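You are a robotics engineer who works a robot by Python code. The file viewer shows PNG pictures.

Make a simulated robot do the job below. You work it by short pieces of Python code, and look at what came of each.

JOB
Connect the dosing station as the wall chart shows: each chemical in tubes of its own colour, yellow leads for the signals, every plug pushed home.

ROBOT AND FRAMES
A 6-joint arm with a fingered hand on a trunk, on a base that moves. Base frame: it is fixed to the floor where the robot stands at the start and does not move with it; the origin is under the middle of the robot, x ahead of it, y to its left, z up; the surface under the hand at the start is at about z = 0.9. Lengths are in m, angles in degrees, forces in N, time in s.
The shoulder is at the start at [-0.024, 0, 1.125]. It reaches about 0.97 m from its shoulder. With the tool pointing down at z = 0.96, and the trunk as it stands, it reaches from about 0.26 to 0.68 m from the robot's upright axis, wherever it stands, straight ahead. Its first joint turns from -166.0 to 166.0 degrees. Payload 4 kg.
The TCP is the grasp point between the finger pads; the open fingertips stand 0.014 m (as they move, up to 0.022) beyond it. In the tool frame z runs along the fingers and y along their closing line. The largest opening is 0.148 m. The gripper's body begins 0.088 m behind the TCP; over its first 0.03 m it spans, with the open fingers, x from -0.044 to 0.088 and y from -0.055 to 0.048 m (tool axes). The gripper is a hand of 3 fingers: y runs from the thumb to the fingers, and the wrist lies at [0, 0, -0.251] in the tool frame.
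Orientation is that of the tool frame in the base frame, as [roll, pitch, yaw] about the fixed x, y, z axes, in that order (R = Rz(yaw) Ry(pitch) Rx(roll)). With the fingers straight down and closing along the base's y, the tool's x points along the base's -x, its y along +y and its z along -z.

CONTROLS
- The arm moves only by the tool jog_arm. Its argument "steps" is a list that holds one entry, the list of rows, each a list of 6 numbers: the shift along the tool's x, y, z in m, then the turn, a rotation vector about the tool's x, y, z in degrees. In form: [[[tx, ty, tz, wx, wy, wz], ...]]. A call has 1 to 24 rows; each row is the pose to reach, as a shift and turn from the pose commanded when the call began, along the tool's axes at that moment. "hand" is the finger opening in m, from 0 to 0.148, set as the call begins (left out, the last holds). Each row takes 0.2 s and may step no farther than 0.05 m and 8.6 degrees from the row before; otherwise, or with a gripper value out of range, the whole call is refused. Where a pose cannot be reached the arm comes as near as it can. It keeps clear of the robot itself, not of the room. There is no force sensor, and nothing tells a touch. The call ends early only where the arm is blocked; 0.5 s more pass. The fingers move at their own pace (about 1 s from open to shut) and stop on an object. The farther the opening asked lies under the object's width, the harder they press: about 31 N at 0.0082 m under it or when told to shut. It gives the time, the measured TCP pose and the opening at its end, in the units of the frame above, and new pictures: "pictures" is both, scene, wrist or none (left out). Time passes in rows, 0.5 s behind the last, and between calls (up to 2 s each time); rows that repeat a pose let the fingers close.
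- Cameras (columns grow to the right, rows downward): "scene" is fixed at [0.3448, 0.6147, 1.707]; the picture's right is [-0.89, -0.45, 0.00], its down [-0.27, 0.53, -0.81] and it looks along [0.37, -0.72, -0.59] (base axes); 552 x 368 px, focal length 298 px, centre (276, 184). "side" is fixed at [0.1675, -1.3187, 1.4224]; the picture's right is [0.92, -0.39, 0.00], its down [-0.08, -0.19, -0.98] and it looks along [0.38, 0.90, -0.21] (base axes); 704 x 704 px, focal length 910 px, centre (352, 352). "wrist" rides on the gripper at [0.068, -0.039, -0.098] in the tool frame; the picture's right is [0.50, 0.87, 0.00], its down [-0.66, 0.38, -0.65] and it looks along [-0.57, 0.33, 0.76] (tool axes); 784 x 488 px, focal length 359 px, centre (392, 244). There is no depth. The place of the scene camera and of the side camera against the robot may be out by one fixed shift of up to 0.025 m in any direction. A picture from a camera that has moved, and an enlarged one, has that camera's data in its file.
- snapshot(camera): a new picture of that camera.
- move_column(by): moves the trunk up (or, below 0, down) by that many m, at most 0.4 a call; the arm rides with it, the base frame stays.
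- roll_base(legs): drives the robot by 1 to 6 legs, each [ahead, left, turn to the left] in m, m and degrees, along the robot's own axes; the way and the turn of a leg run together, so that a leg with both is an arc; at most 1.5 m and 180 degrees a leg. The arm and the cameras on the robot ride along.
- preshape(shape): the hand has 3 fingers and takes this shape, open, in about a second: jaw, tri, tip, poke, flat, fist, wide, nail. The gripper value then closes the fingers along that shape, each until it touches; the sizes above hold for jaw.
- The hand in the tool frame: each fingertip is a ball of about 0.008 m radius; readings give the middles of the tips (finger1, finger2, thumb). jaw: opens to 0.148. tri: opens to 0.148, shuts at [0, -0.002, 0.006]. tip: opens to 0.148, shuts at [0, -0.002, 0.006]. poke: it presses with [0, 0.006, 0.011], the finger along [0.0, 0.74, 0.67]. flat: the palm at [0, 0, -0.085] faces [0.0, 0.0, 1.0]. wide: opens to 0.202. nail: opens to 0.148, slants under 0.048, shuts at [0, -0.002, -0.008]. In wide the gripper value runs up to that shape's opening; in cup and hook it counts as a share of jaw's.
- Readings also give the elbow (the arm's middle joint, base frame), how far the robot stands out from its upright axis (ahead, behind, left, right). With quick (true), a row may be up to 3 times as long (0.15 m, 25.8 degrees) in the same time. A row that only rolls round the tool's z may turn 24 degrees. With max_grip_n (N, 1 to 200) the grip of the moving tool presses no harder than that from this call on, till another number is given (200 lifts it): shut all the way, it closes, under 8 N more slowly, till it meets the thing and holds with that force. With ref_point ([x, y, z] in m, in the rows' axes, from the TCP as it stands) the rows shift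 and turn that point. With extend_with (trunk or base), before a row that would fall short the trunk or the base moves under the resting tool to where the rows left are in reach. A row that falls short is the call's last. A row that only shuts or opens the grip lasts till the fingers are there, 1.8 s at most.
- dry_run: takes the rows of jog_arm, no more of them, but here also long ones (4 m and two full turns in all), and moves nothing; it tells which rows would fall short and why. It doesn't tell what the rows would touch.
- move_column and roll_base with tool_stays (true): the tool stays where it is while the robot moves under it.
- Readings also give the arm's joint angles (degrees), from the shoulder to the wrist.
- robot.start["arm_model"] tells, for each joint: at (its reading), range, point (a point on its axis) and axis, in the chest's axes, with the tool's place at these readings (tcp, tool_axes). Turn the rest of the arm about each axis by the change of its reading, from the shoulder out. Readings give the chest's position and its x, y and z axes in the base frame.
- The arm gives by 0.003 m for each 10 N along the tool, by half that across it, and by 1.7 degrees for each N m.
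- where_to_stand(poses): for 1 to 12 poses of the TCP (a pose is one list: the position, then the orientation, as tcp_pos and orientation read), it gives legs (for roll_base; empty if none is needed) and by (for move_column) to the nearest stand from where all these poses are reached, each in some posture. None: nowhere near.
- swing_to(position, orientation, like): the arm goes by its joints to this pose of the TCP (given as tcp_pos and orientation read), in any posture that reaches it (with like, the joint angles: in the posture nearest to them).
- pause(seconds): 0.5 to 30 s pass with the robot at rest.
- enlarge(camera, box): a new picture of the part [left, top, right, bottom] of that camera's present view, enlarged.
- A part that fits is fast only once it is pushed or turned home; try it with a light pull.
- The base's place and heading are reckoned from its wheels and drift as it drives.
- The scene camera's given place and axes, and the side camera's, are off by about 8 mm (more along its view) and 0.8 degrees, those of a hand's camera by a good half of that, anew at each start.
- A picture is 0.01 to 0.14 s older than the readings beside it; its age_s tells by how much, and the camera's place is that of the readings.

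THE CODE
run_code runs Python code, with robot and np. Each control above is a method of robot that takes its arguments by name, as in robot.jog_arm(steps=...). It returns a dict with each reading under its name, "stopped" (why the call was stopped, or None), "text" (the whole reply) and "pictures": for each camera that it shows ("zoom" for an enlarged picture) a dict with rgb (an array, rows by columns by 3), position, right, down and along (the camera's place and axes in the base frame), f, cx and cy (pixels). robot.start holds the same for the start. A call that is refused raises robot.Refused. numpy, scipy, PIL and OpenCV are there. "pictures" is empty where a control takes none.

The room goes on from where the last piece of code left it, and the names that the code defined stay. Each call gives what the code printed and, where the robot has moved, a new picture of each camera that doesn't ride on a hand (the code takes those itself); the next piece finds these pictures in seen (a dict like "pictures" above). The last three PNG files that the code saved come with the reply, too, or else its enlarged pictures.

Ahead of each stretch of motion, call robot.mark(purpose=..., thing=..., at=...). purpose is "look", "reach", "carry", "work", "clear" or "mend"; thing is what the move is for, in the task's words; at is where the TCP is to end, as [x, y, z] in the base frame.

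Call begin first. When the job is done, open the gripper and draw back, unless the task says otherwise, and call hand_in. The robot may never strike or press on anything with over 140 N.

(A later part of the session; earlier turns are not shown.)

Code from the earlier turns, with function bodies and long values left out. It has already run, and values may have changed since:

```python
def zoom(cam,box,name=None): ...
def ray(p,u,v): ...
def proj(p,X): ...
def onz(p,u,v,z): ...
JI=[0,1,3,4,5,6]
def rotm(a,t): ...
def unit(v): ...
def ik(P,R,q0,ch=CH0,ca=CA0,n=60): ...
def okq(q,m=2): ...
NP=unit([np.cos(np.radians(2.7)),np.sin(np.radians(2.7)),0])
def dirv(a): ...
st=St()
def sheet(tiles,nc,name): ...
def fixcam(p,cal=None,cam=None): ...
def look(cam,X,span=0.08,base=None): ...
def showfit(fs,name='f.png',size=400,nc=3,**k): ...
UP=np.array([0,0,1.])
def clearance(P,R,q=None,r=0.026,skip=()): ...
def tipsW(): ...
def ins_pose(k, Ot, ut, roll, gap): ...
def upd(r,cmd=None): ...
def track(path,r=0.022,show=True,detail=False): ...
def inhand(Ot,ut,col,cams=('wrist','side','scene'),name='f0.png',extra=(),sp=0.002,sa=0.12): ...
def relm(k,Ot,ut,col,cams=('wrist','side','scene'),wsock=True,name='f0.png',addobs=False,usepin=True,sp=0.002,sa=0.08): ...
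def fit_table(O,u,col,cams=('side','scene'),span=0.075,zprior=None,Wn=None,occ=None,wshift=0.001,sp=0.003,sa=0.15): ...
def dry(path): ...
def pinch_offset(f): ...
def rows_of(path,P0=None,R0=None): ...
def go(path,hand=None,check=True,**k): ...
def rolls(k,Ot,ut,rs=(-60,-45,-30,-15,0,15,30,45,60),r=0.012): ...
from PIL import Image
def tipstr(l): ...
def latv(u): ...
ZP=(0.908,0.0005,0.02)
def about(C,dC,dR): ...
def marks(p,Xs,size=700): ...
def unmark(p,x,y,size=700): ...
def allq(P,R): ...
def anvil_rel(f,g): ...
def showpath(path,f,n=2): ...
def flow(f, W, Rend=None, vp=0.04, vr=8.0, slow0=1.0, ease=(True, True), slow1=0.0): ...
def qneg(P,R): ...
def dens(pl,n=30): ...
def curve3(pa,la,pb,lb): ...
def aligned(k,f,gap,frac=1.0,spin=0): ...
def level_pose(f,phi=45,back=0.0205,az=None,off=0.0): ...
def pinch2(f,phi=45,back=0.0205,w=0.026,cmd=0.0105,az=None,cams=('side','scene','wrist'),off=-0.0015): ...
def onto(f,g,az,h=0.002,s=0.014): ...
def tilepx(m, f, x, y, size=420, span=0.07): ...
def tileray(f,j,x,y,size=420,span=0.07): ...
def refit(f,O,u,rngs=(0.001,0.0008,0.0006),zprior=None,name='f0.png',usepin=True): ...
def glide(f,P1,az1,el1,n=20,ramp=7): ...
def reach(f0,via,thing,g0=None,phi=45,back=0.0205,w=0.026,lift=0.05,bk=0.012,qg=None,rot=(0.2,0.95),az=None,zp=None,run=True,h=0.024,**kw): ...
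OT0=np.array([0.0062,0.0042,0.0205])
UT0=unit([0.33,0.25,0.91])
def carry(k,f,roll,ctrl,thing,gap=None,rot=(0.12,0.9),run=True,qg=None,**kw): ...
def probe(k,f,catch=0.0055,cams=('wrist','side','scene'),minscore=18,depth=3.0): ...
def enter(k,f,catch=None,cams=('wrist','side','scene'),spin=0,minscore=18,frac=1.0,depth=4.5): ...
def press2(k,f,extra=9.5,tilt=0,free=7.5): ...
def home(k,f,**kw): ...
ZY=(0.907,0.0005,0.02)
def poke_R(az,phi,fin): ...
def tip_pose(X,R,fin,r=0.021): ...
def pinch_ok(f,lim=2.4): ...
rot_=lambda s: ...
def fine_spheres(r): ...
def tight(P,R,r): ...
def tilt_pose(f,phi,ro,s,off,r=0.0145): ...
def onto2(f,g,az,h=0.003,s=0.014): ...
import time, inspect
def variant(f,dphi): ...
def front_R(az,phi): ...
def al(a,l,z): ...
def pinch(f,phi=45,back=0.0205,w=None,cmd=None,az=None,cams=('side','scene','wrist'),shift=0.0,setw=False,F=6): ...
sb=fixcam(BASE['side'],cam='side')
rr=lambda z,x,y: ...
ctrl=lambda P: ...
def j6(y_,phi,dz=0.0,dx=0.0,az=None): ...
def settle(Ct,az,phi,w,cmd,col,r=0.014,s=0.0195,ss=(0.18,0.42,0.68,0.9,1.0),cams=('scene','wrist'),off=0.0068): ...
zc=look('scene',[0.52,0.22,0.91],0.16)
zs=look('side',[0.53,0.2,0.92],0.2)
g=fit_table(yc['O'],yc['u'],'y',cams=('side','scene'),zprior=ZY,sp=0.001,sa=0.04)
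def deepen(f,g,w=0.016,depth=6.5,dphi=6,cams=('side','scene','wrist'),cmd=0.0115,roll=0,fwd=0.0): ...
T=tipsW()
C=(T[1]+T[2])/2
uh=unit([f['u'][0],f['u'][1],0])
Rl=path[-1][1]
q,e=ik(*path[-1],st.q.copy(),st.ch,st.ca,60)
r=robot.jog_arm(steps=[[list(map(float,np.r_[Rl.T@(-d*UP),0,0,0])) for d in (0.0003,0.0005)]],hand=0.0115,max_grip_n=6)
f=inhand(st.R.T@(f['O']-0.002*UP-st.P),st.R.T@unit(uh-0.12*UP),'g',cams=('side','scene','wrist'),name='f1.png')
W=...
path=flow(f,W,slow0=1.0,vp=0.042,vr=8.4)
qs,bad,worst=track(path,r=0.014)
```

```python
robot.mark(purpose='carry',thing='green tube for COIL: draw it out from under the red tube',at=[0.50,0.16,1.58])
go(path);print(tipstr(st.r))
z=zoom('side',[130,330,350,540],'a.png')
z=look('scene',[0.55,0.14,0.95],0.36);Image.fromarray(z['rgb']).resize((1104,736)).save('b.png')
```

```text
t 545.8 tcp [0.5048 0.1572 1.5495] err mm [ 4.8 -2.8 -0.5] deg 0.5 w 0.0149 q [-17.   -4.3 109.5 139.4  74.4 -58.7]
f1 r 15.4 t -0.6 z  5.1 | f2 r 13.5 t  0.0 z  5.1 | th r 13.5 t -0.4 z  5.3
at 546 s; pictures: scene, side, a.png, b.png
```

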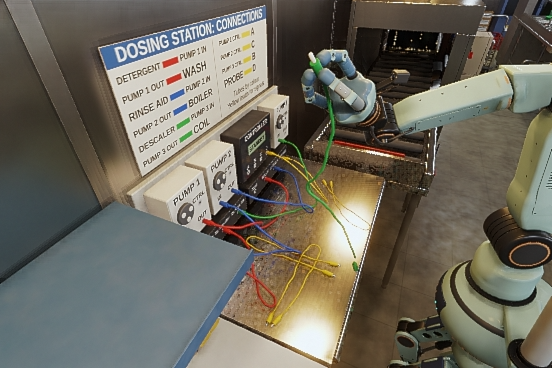

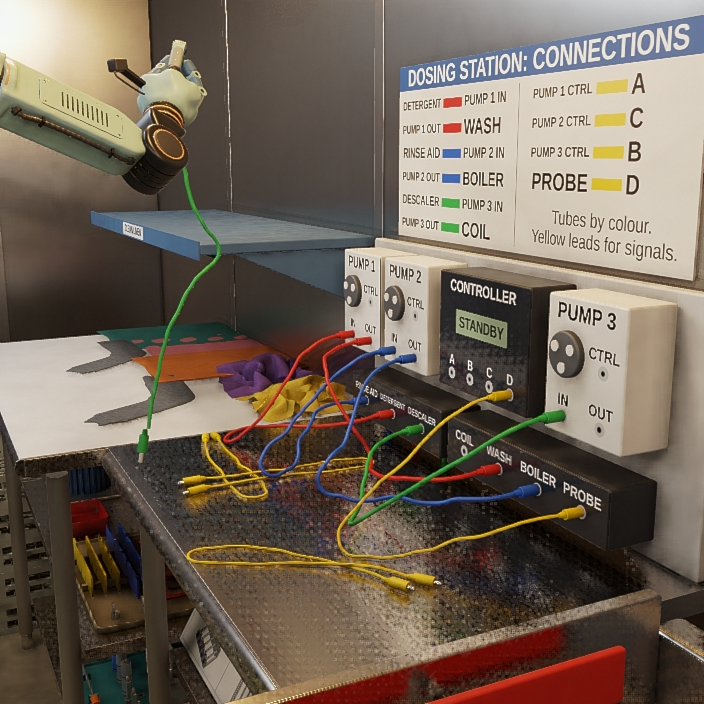

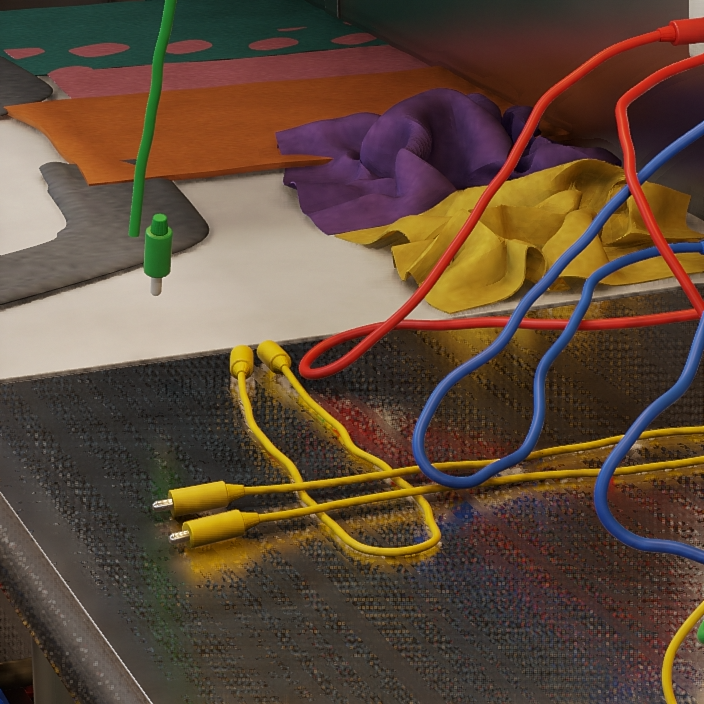

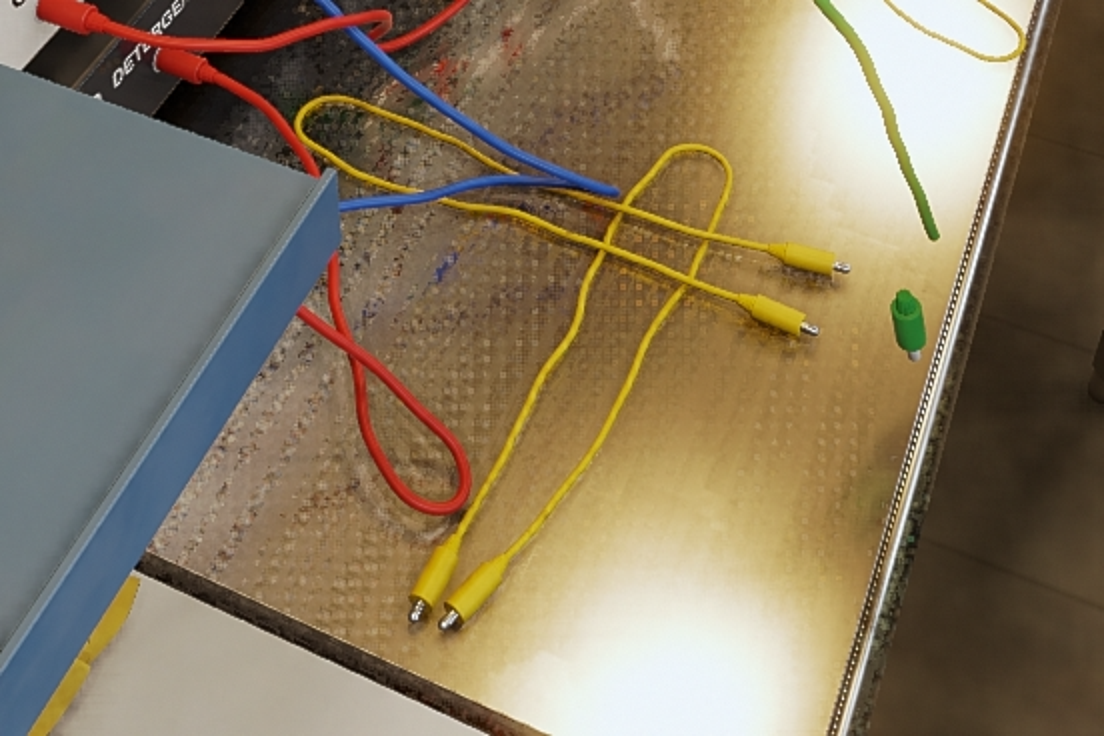

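```python
ims=[]
for i in range(4):
    r=robot.enlarge(camera='side',box=[90,330,290,530]);ims.append(Image.fromarray(r['pictures']['zoom']['rgb']).resize((450,450)));print(r.get('taken'),r['text'][:80]);time.sleep(0.35)
sheet(ims,4,'a.png')
```

```text
None 3.52 times; it has an f, cx and cy of its own
None 3.52 times; it has an f, cx and cy of its own
None 3.52 times; it has an f, cx and cy of its own
None 3.52 times; it has an f, cx and cy of its own
at 550 s; pictures: a.png
```

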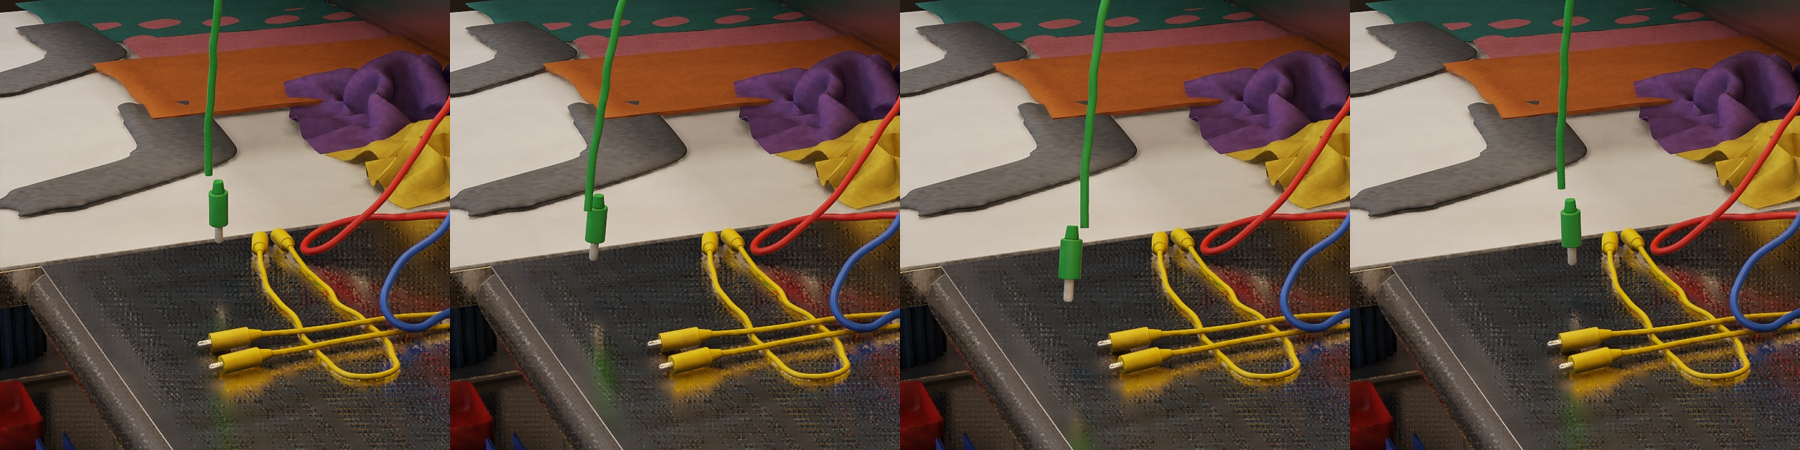

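```python
path=glide(f,[0.555,-0.48,1.535],2,55,n=23,ramp=7)
path=[(P_+np.array([-0.012,0,0.035])*np.sin(np.pi*min(1,(i+1)/len(path)))**1.0,R_) for i,(P_,R_) in enumerate(path)]
qs,bad,worst=track(path,r=0.014);print(max(np.linalg.norm(a[0]-b[0]) for a,b in zip(path,path[1:])));print([np.round(q[JI]).tolist() for q in qs[::3]])
assert not bad
robot.mark(purpose='carry',thing='green tube plug to COIL',at=list(map(float,ins_pose('COIL',f['Ot'],f['ut'],0,0)[0])))
go(path);print(tipstr(st.r))
z=zoom('side',[230,450,470,660],'a.png')
```

```text
rows 23 q end [ 52.  11.  96. 144.  80. -53.] min|J6| 73 bad [] clear {}
0.0401682414332195
[[-17.0, -5.0, 110.0, 139.0, 74.0, -58.0], [-12.0, -9.0, 112.0, 139.0, 73.0, -56.0], [2.0, -14.0, 115.0, 138.0, 75.0, -52.0], [20.0, -14.0, 116.0, 138.0, 80.0, -47.0], [36.0, -10.0, 113.0, 138.0, 83.0, -45.0], [46.0, -2.0, 106.0, 140.0, 83.0, -46.0], [51.0, 6.0, 99.0, 142.0, 80.0, -49.0], [53.0, 10.0, 96.0, 144.0, 79.0, -52.0]]
 t 554.9 tcp [ 0.5537 -0.4791  1.5352] err mm [-1.3  0.9  0.2] deg 0.2 w 0.014 q [ 52.5  11.1  96.  144.3  79.8 -52.7]
f1 r 15.4 t -0.6 z  5.1 | f2 r 14.7 t -0.5 z  4.6 | th r 12.6 t  0.0 z  4.6
at 555 s; pictures: scene, side, a.png
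```

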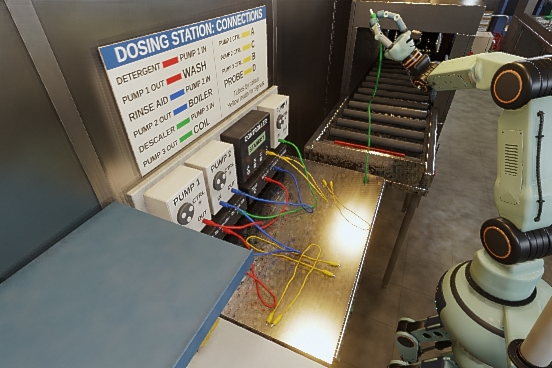

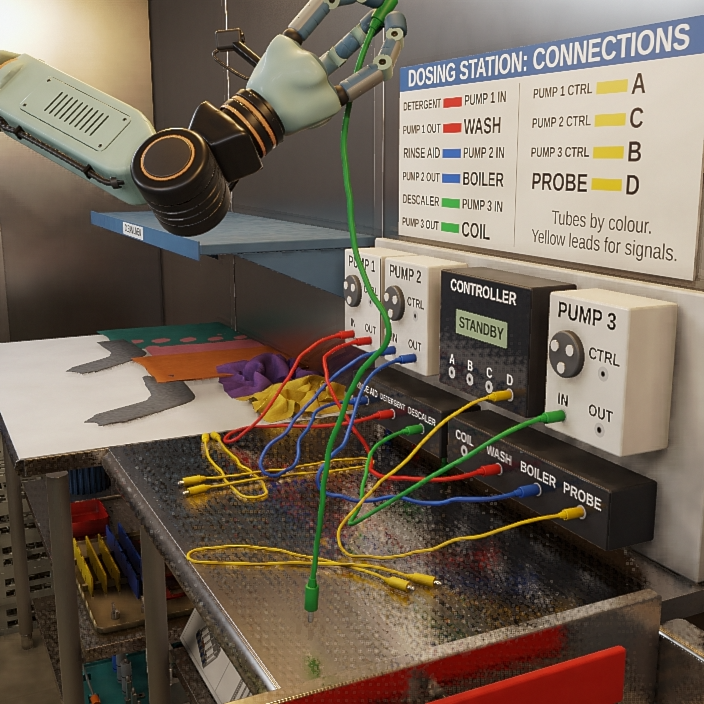

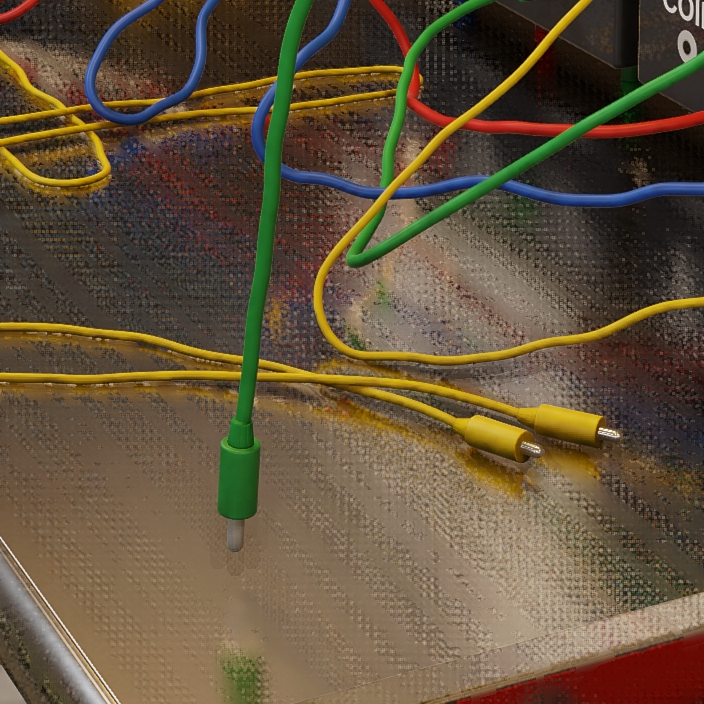

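```python
zs=fixcam(zoom('side',[180,280,540,640]));zc=fixcam(zoom('scene',[280,60,490,200]))
sheet([marks(zs,[],700),marks(zc,[],700)],2,'a.png');print(zs['rgb'].shape,zc['rgb'].shape);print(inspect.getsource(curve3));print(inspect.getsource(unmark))
```

```text
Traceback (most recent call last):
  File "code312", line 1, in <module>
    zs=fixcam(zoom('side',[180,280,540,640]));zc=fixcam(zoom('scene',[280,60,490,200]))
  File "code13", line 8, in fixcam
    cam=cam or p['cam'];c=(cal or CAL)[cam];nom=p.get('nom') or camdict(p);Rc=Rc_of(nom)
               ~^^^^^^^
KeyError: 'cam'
at 557 s; pictures: 2207_zoom.png
```

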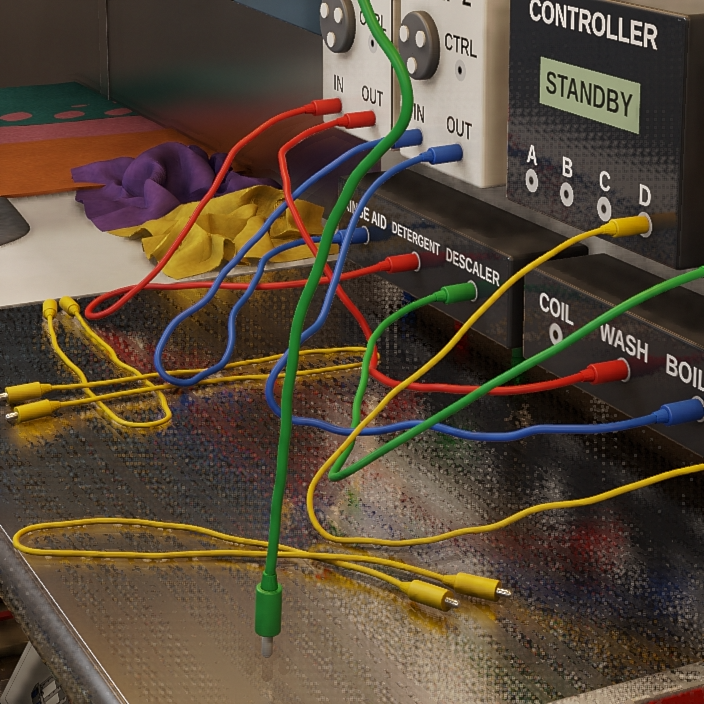

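```python
zc=fixcam(zoom('scene',[280,60,490,200]),cam='scene');zs=fixcam(zoom('side',[180,280,540,640]),cam='side')
Image.fromarray(zc['rgb']).resize((1104,736)).save('a.png')
m=(zc['rgb'][...,1].astype(int)>zc['rgb'][...,0]+25)&(zc['rgb'][...,1].astype(int)>zc['rgb'][...,2]+15);m[:,:150]=False
ys,xs=np.nonzero(m)
for (u,v) in [(407,100),(345,210),(300,330),(285,450),(270,580),(267,635)]:
    o,d=ray(zs,u,v);ts=np.linspace(0.6,1.3,700);Xs=o+ts[:,None]*d;uv=proj(zc,Xs)
    dd=np.min((uv[:,0,None]-xs[None])**2+(uv[:,1,None]-ys[None])**2,1);ok=dd<1
    ok&=np.abs(Xs[:,1]+0.48)<0.12
    print(u,v,Xs[ok].mean(0) if ok.any() else None,ok.sum())
```

```text
407 100 [ 0.538  -0.5412  1.2415] 15
345 210 [ 0.5216 -0.5021  1.1782] 11
300 330 [ 0.5115 -0.4637  1.1032] 21
285 450 [ 0.496  -0.4796  1.0426] 25
270 580 [ 0.4809 -0.4946  0.9768] 40
267 635 [ 0.4791 -0.4938  0.9449] 16
at 559 s; pictures: a.png
```

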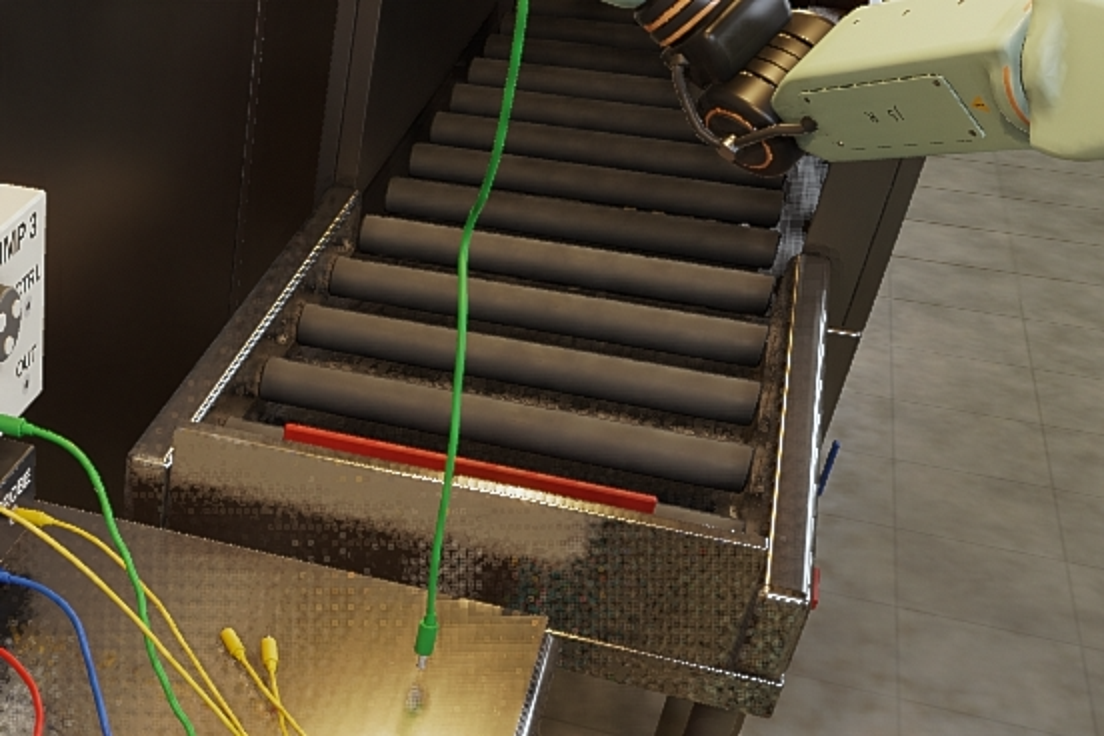

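```python
k='COIL';st.target=k
ut=unit([0.30,0.16,0.94]);Ot=np.array([0.0055,0.0035,0.021]);fc=dict(f,ut=ut,Ot=Ot)
for ro in (-40,-30,-20,-10,0):
    P,R=ins_pose(k,Ot,ut,ro,0);print(ro,allq(P,R),clearance(P,R,None,0.014))
fi=inhand(f['Ot'],f['ut'],'g',cams=('wrist','scene'),sp=0.001,sa=0.1)
```

```text
-40 [[11, 49, 90, 143, 47, -55], [11, 49, 90, -37, -47, 125]] {'table': (0.0183, 'f2pip'), 'panel': (0.0021, 'f1tip')}
-30 [[10, 48, 91, 147, 43, -67], [10, 48, 91, -33, -43, 113]] {'table': (0.0235, 'f2pip'), 'panel': (0.0021, 'f1tip')}
-20 [[8, 47, 92, 153, 40, -80], [8, 47, 92, -27, -40, 100]] {'table': (0.0296, 'f2pip'), 'panel': (0.0021, 'f1tip')}
-10 [[7, 46, 93, 159, 38, -95], [7, 46, 93, -21, -38, 85]] {'panel': (0.0021, 'f1tip')}
0 [[5, 46, 94, -13, -37, 70]] {'panel': (0.0021, 'f1tip')}
 fit [ 0.5673 -0.4808  1.5529] [ 0.558  -0.0207  0.8296] az -2.1 el 56.1 [('wrist', 23, 0.07), ('scene', 42, 0.06)] shift mm [ 0.16 -0.13 -0.55  1.11]
 in hand [0.005  0.0036 0.0215] [0.2922 0.1205 0.9487] phi 18.4 tips [[-12.6, -2.6, 13.8], [-20.6, -8.8, -10.3], [-19.4, 13.8, -2.4]] score 72
at 561 s; pictures: f0.png
```

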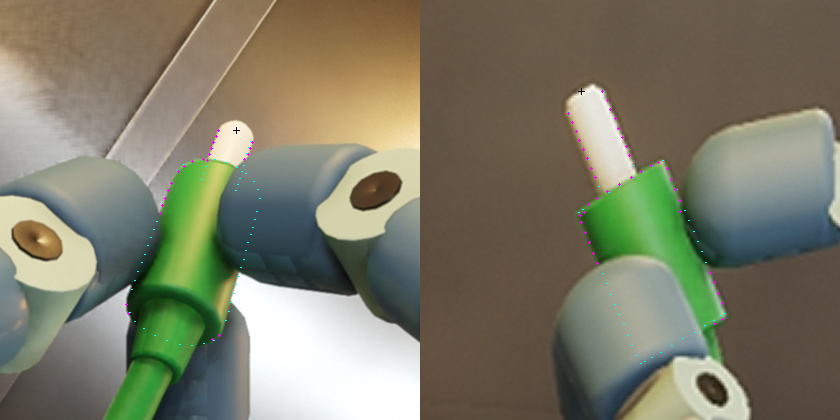

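```python
f=fi;ro=-25
P,R=ins_pose(k,f['Ot'],f['ut'],ro,0.028)
W=[(0.59,-0.482,1.533,8,56),(0.612,-0.455,1.505,18,56),(0.605,-0.33,1.475,32,54),(0.595,-0.20,1.40,40,49),(0.61,-0.135,1.29,38,39),(0.665,-0.135,1.15,26,22,-0.3*ro),(0.74,-0.16,1.02,10,5,-0.8*ro),tuple(P)+(2.9,0,-ro)]
path=flow(f,W,Rend=R,slow0=1.2,vp=0.04);qs,bad,worst=track(path,r=0.014);print(np.round(np.max(qs,0)),np.round(np.min(qs,0)));showpath(path,f)
print([np.round(P_-0.251*R_[:,2],2).tolist() for P_,R_ in path[::3]])
```

```text
rows 26 q end [  9.  45.  99. 153.  47. -72.] min|J6| 47 bad [] clear {'table': (0.0234, 'f2pip', 25)}
[ 52.  45.   0. 123. 153.  99. -42.] [  9.  11.   0.  81. 128.  47. -85.]
0 [ 0.5597 -0.4803  1.5357] [ 52.  12.  94. 144.  80. -51.] az -1 el 56 f1 up 0.76
2 [ 0.5911 -0.4817  1.5324] [ 51.  19.  84. 140.  83. -44.] az 8 el 56 f1 up 0.76
4 [ 0.6151 -0.4287  1.4934] [ 47.  23.  83. 136.  92. -43.] az 22 el 56 f1 up 0.77
6 [ 0.6082 -0.3531  1.4797] [ 43.  18.  92. 133.  96. -47.] az 30 el 54 f1 up 0.79
8 [ 0.5991 -0.2801  1.4572] [ 37.  13. 102. 131.  98. -53.] az 36 el 53 f1 up 0.81
10 [ 0.595  -0.2159  1.415 ] [ 32.  11. 110. 129.  99. -62.] az 40 el 50 f1 up 0.84
12 [ 0.5976 -0.1653  1.357 ] [ 26.  12. 118. 128.  96. -72.] az 40 el 46 f1 up 0.88
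14 [ 0.6106 -0.1345  1.2879] [ 22.  15. 122. 128.  92. -81.] az 38 el 39 f1 up 0.93
16 [ 0.6358 -0.1279  1.2155] [ 20.  19. 123. 129.  85. -84.] az 33 el 30 f1 up 0.96
18 [ 0.6672 -0.1357  1.1454] [ 17.  25. 121. 133.  76. -84.] az 26 el 21 f1 up 0.96
20 [ 0.7017 -0.1485  1.0775] [ 15.  30. 117. 139.  66. -81.] az 18 el 12 f1 up 0.93
22 [ 0.7445 -0.161   1.0146] [ 12.  37. 110. 146.  56. -76.] az 9 el 4 f1 up 0.86
24 [ 0.7858 -0.167   0.9745] [ 10.  43. 101. 152.  48. -72.] az 4 el 1 f1 up 0.81
25 [ 0.7945 -0.168   0.967 ] [  9.  45.  99. 153.  47. -72.] az 3 el 0 f1 up 0.80
[[0.36, -0.49, 1.38], [0.42, -0.53, 1.36], [0.44, -0.46, 1.33], [0.43, -0.38, 1.3], [0.43, -0.31, 1.24], [0.43, -0.27, 1.18], [0.45, -0.25, 1.13], [0.49, -0.23, 1.09], [0.55, -0.22, 1.04]]
at 561 s; pictures: none, as the robot has not moved
```

```python
path=flow(f,W,Rend=R,slow0=1.2,vp=0.0445);qs,bad,worst=track(path,r=0.014);assert not bad and len(path)<=24
go(path);print(tipstr(st.r))
f=relm(k,f['Ot'],f['ut'],'g',sp=0.003,sa=0.2);print(pinch_offset(f))
Image.open('f0.png').save('a.png')
if f['score']>35 and pinch_offset(f)[0]<-3.5:
    robot.mark(purpose='work',thing='green tube plug into COIL',at=list(map(float,aligned(k,f,0.0)[0])))
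    f=enter(k,f);print(f['in'])
```

```text
rows 24 q end [  9.  45.  99. 153.  47. -72.] min|J6| 47 bad [] clear {'table': (0.0234, 'f2pip', 23)}
 t 568.6 tcp [ 0.794  -0.1671  0.9672] err mm [-0.6  0.8  0.2] deg 0.31 w 0.0155 q [  9.2  45.   98.7 152.8  47.4 -71.5]
f1 r 15.4 t -0.6 z  5.1 | f2 r 13.6 t  0.0 z  5.2 | th r 12.6 t  0.0 z  4.6
 sock COIL off mm [-0.38  0.19]
 fit [ 0.8154 -0.1658  0.966 ] [ 0.9901  0.1308 -0.0516] az 7.5 el -3.0 [('wrist', 30, 0.08), ('side', 33, 0.15), ('scene', 37, 0.12)] shift mm [ 0.08 -0.13 -0.09  0.11  0.05 -0.01]
 front face rel mm [-29.31   1.9    0.65] pin tip [-13.39   3.19  -0.18] yaw 4.6 pitch -3.0 phi 14.0 tips [[-13.0, -6.1, 11.6], [-19.0, -4.3, -13.1], [-17.6, 14.4, -0.2]] score 107
(np.float64(-8.197073034280779), np.float64(-18.27376839114316))
 t 570.2 tcp [ 0.8044 -0.1679  0.9644] err mm [ 0.3 -1.1 -1. ] deg 0.36 w 0.0156 q [  6.9  46.9  97.7 163.3  49.4 -77.5]
 sock COIL off mm [0.57 1.05]
 fit [ 0.8264 -0.167   0.9643] [ 0.9982  0.0554 -0.0232] az 3.2 el -1.3 [('wrist', 28, 0.08), ('side', 35, 0.08), ('scene', 36, 0.1)] shift mm [ 0.13 -0.17 -0.11  0.11  0.1   0.22]
 front face rel mm [-18.37   0.17  -1.05] pin tip [-2.37  0.25 -1.42] yaw 0.3 pitch -1.3 phi 12.8 tips [[-13.8, -7.3, 11.3], [-19.3, -5.6, -13.5], [-18.0, 13.2, -0.7]] score 104
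f1 r 15.4 t -0.6 z  5.1 | f2 r 13.6 t  0.0 z  5.2 | th r 12.6 t  0.0 z  4.6 (np.float64(-7.983227652616805), np.float64(-18.665586534253812))
 t 571.6 tcp [ 0.8111 -0.1668  0.9668] err mm [-0.2  1.   1. ] deg 0.04 w 0.0154 q [  6.7  47.2  96.3 163.3  48.4 -77.2]
 fit [ 0.8326 -0.167   0.9661] [ 0.9988  0.0423 -0.0261] az 2.4 el -1.5 [('wrist', 27, 0.06), ('side', 34, 0.05), ('scene', 34, 0.15)] shift mm [ 0.02 -0.56 -0.01  0.01  0.07 -0.01]
 front face rel mm [-12.2   -0.14   0.74] pin tip [ 3.79 -0.27  0.33] yaw -0.4 pitch -1.5 phi 12.8 tips [[-13.5, -7.0, 10.7], [-18.6, -4.8, -12.9], [-17.6, 13.9, -0.1]] score 91
f1 r 14.6 t  0.6 z  5.1 | f2 r 13.6 t  0.0 z  5.2 | th r 12.6 t  0.0 z  4.6 (np.float64(-7.949545798237307), np.float64(-18.13548015900426))
True
at 572 s; pictures: scene, side, a.png, f0.png, f1.png
```

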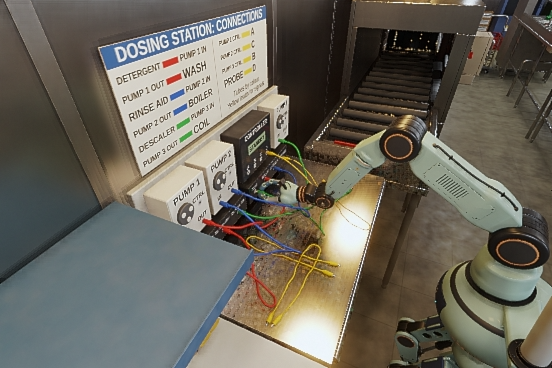

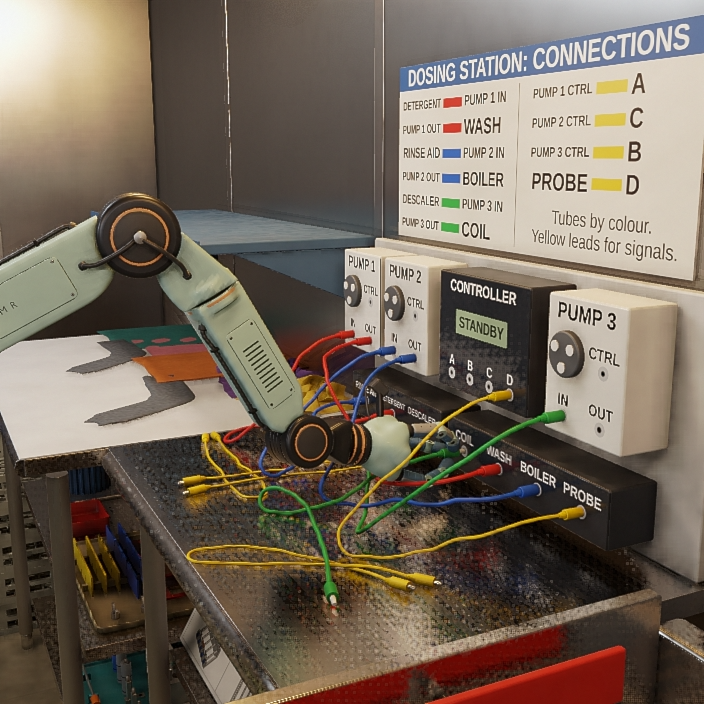

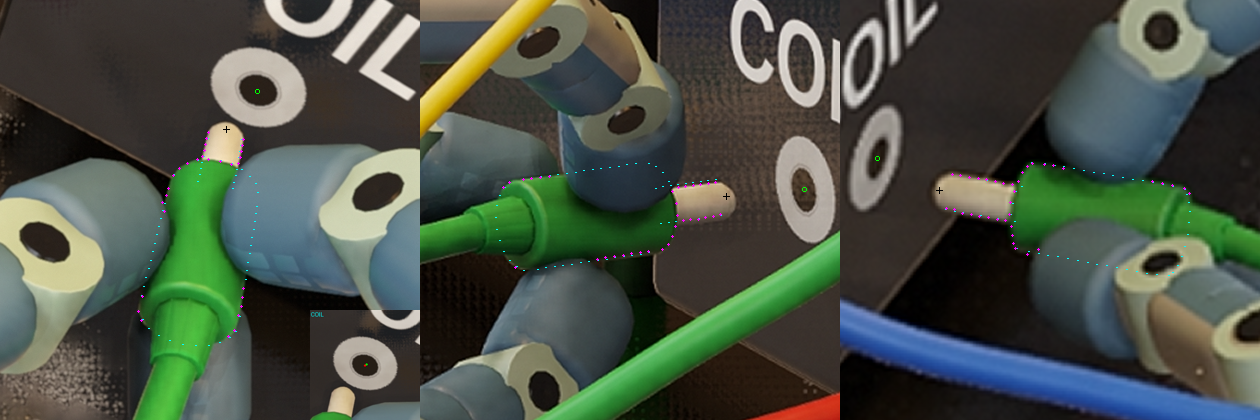

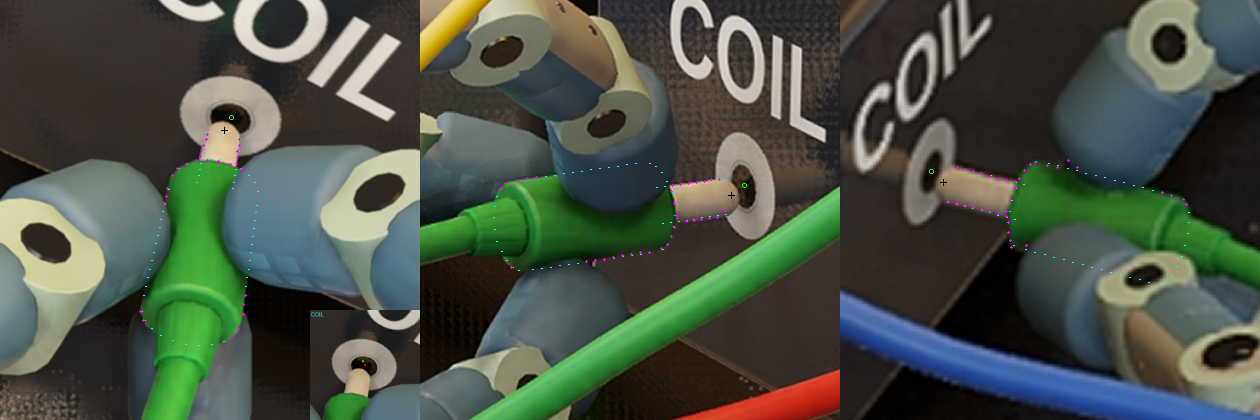

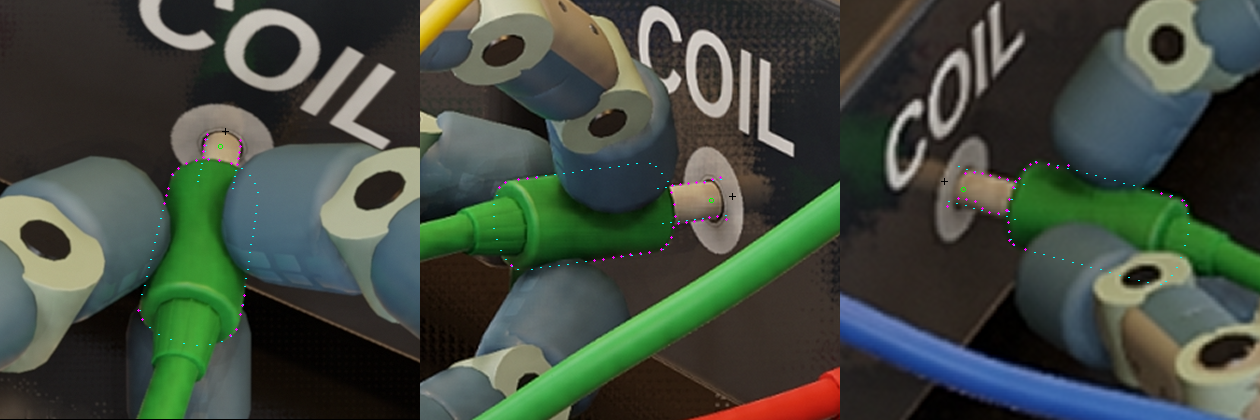

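```python
q,e=ik(st.P+0.0217*NP,st.R,st.q.copy(),st.ch,st.ca,60);print(np.round(q[JI],1))
f=home(k,f,tilt=0)
```

```text
[  6.3  49.   91.5 162.9  45.4 -76.3]
 t 573.3 tcp [ 0.825  -0.1656  0.9662] err mm [-7.7  0.1 -0.1] deg 0.04 w 0.0153 q [  6.4  48.8  92.5 163.1  46.1 -76.6]
f1 r 13.4 t  1.0 z  2.8 | f2 r 11.7 t  1.0 z  4.3 | th r  9.8 t -0.4 z  3.6
 fit [ 0.8448 -0.1664  0.9661] [ 0.9991  0.0376 -0.0192] az 2.2 el -1.1 [('wrist', 14, 0.05), ('side', 16, 0.05), ('scene', 17, 0.53)] shift mm [ 0.47 -1.23 -0.03  0.06  0.03 -0.02]
 front face rel mm [ 0.02 -0.16  0.7 ] pin tip [16.02 -0.36  0.39] yaw -0.7 pitch -1.1 phi 13.2 tips [[-14.2, -6.3, 9.5], [-17.7, -2.6, -11.8], [-16.8, 11.6, -0.8]] score 52
 t 574.4 tcp [ 0.8229 -0.1661  0.9661] err mm [ 9.4  0.1 -0. ] deg 0.15 w 0.0146 q [  6.5  48.3  93.7 163.3  47.  -76.9]
f1 r 15.3 t  0.1 z  5.3 | f2 r 13.7 t  2.3 z  4.7 | th r 11.6 t  0.4 z  4.7
 fit [ 0.8447 -0.1665  0.9659] [ 0.9995  0.0328 -0.0047] az 1.9 el -0.3 [('wrist', 18, 0.04), ('side', 21, 0.05), ('scene', 21, 0.31)] shift mm [-0.31 -0.76  0.    0.02  0.12 -0.04]
 front face rel mm [-0.07 -0.23  0.52] pin tip [15.93 -0.51  0.45] yaw -1.0 pitch -0.3 phi 14.0 tips [[-13.1, -6.8, 11.3], [-20.0, -2.7, -13.8], [-17.8, 13.0, 0.2]] score 75
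DONE COIL 13
at 574 s; pictures: scene, side, f0.png
```

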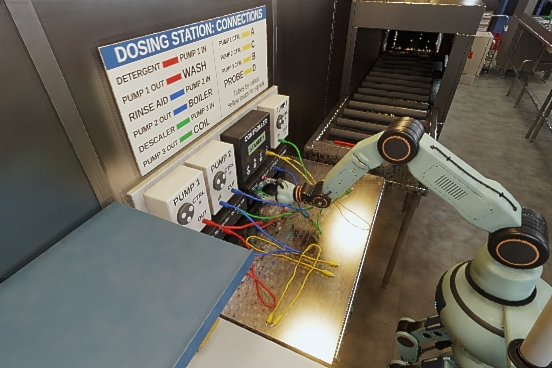

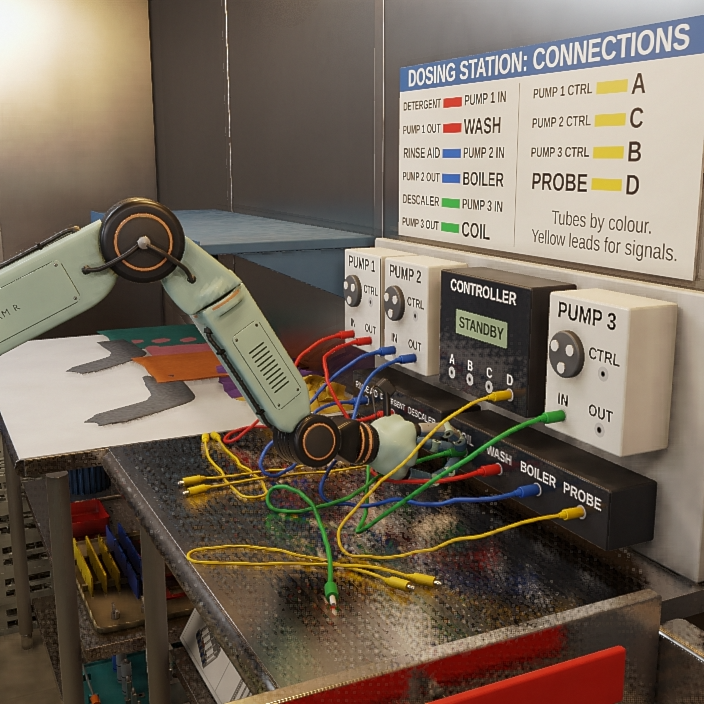

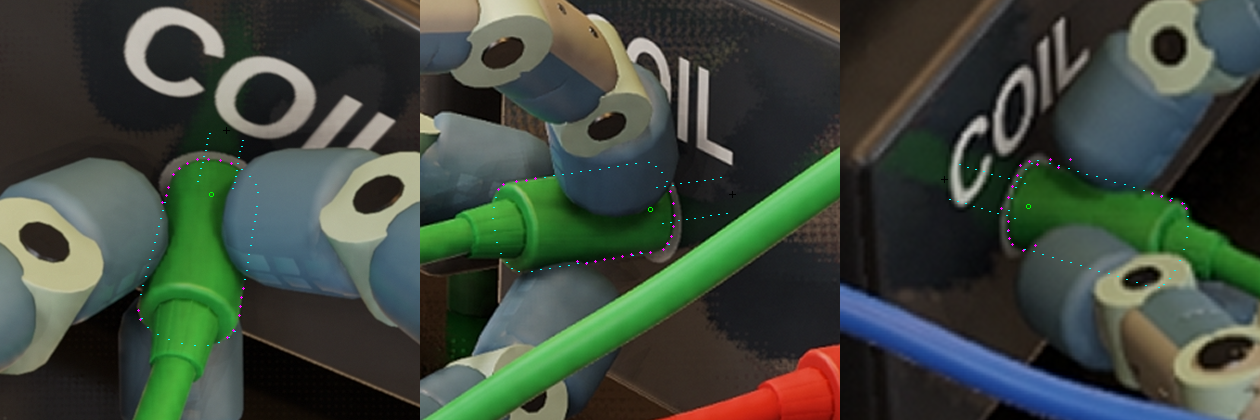

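```python
X=onz(sb,332,597,0.909);print(X)
glb=fit_table(X,dirv(-108),'g',zprior=(0.9083,0.0007,0.12),sp=0.004,sa=0.2)
y4f=fit_table(onz(sb,410,586,0.907),dirv(-66),'y',zprior=ZY,sp=0.003,sa=0.15)
y4b=fit_table(onz(sb,434,582,0.907),dirv(-54),'y',zprior=ZY,sp=0.003,sa=0.15)
showfit([glb,y4f,y4b],'f0.png',300,6)
z=zoom('side',[240,460,460,630],'b.png')
print(allq(*level_pose(glb)),st.q[JI])
rolls('P3O',OT0,UT0,rs=(-45,-30,-15,0,15,30))
```

```text
[ 0.5261 -0.4196  0.909 ]
 fit [ 0.5266 -0.4192  0.9079] [-0.2953 -0.9553  0.0107] az -107.2 el 0.6 [('side', 56, 0.06), ('scene', 55, 0.09)] shift mm [-0.04  0.01 -0.1  -0.11]
  score 78
 fit [ 0.6195 -0.4302  0.9077] [ 0.4472 -0.8928  0.0537] az -63.4 el 3.1 [('side', 54, 0.08), ('scene', 3, 1.18)] shift mm [-0.03  0.06 -0.11  0.03]
  score 47
 fit [ 0.6536 -0.4302  0.9069] [ 0.6166 -0.7872  0.0115] az -51.9 el 0.7 [('side', 51, 0.07), ('scene', 11, 0.1)] shift mm [ 0.01 -0.02  0.02  0.04]
  score 53
[[11, 41, 94, -53, 58, -166], [11, 41, 94, 127, -58, 14]] [  6.5  48.3  93.7 163.3  47.  -76.9]
now [  6.5  48.3  93.7 163.3  47.  -76.9]
-45 [37 63 38 85 56  1] {'panel': (0.0019, 'f1tip')}
-30 [ 36  58  45  84  49 -13] {'panel': (0.0019, 'f1tip')}
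-15 [ 34  54  53  84  41 -28] {'panel': (0.0019, 'f1tip'), 'tubeP3I': (0.0181, 'thpip')}
0 [ 32  50  59  88  33 -47] {'panel': (0.0019, 'f1tip'), 'tubeP3I': (0.0159, 'thpip')}
15 [ 30  47  65  99  26 -71] {'panel': (0.0019, 'f1tip'), 'headP3I': (0.0161, 'f1pip')}
30 [  28   46   70  121   21 -105] {'panel': (0.0019, 'f1tip'), 'headP3I': (0.011, 'f1pip')}
at 574 s; pictures: f0.png, b.png
```

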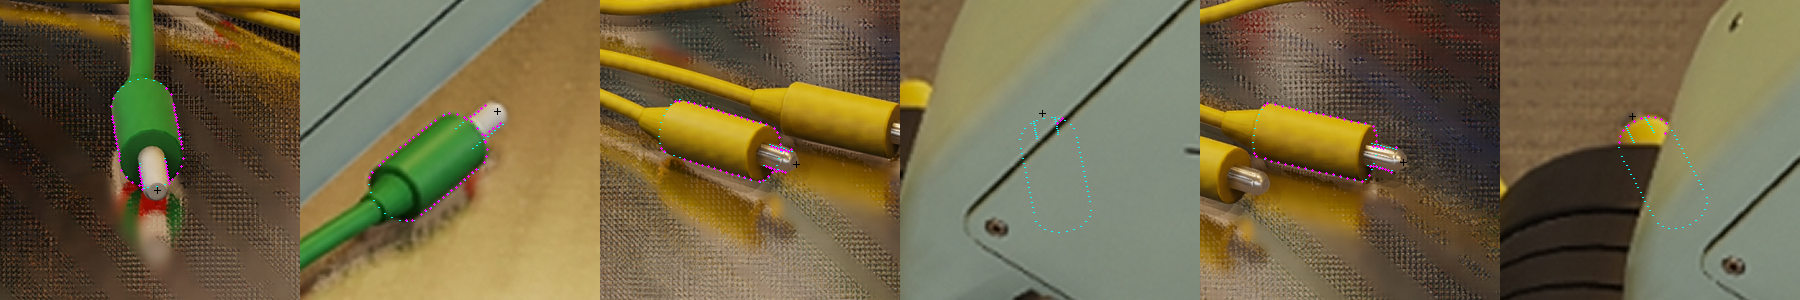

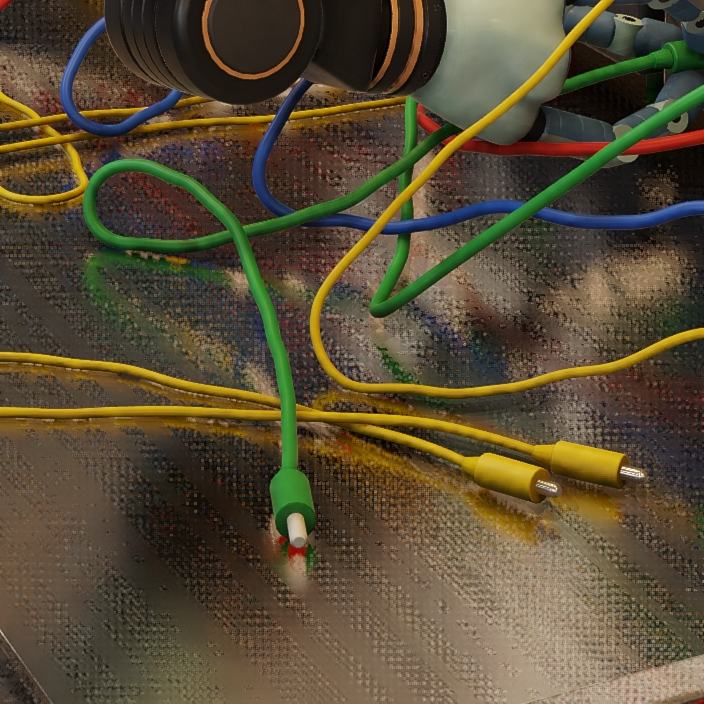

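```python
st.target='COIL'
via=[np.array([0.63,-0.19,1.15]),np.array([0.54,-0.36,1.08])]
f,g=reach(glb,via,'green tube plug for PUMP 3 OUT',y4f,w=0.026,lift=0.035,bk=0.018,rot=(0.15,0.95),vr=8.45,zp=ZP)
```

```text
rows 18 q end [ 11.  39.  94. 128. -60.  12.] min|J6| 1 bad [(0, [7.0, 47.0, 95.0, 163.0, 47.0, -77.0], 0), (1, [7.0, 45.0, 97.0, 163.0, 47.0, -77.0], 0)] clear {'table': (0.0184, 'f2tip', 17), 'panel': (0.0053, 'f1tip', 0)}
[ 0.8194 -0.1699  0.9717] [  7.  47.  95. 163.  47. -77.] [ 0.97  0.09 -0.24] [ 0.58 -0.19  1.03]
[ 0.7929 -0.1848  1.0004] [  8.  40. 101. 161.  43. -73.] [ 0.95  0.08 -0.29] [ 0.55 -0.2   1.07]
[ 0.743  -0.2041  1.0346] [ 10.  27. 107. 153.  25. -55.] [ 0.87  0.03 -0.5 ] [ 0.53 -0.21  1.16]
[ 0.6794 -0.2373  1.0605] [ 11.  17. 112. 148.   7. -42.] [ 0.75 -0.1  -0.65] [ 0.49 -0.21  1.22]
[ 0.6223 -0.28    1.0652] [ 13.  12. 114. 148.  -9. -34.] [ 0.59 -0.24 -0.77] [ 0.47 -0.22  1.26]
[ 0.5801 -0.3231  1.0507] [ 14.  12. 112. 145. -23. -23.] [ 0.4  -0.36 -0.84] [ 0.48 -0.23  1.26]
[ 0.5519 -0.3615  1.0221] [ 14.  18. 107. 138. -36. -10.] [ 0.18 -0.48 -0.86] [ 0.51 -0.24  1.24]
[ 0.5365 -0.3897  0.9841] [ 13.  28. 101. 132. -50.   3.] [-0.05 -0.59 -0.8 ] [ 0.55 -0.24  1.19]
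[ 0.5323 -0.4005  0.952 ] [ 11.  37.  94. 128. -60.  12.] [-0.2  -0.68 -0.71] [ 0.58 -0.23  1.13]
at 574 s; pictures: none, as the robot has not moved
```

```python
exec(inspect.getsource(track).replace('okq(q,1)','okq(q,0.4)'))
via=[np.array([0.65,-0.18,1.20]),np.array([0.54,-0.35,1.11])]
f,g=reach(glb,via,'green tube plug for PUMP 3 OUT',y4f,w=0.026,lift=0.035,bk=0.018,rot=(0.12,0.95),vr=8.45,zp=ZP)
```

```text
rows 18 q end [ 11.  39.  94. 128. -60.  12.] min|J6| 4 bad [] clear {'table': (0.0184, 'f2tip', 17), 'panel': (0.0052, 'f1tip', 0)}
 t 578.5 tcp [ 0.5322 -0.404   0.9397] err mm [ 0.2 -2.4 -0.2] deg 0.22 w 0.0252 q [ 11.1  38.9  93.4 127.5 -59.7  11.6]
 fit [ 0.5265 -0.4191  0.9078] [-0.302  -0.9533  0.004 ] az -107.6 el 0.2 [('side', 33, 0.1), ('scene', 9, 0.23), ('wrist', 43, 0.04)] shift mm [-0.11 -0.   -0.12 -0.02 -0.05 -0.73]
  score 73
 fit [ 0.6185 -0.4319  0.9086] [ 0.4365 -0.8977  0.0597] az -64.1 el 3.4 [('side', 54, 0.09), ('scene', 16, 0.47)] shift mm [-0.08  0.15 -0.3  -0.01]
  score 52
at 578 s; pictures: scene, side, f0.png, a.png
```

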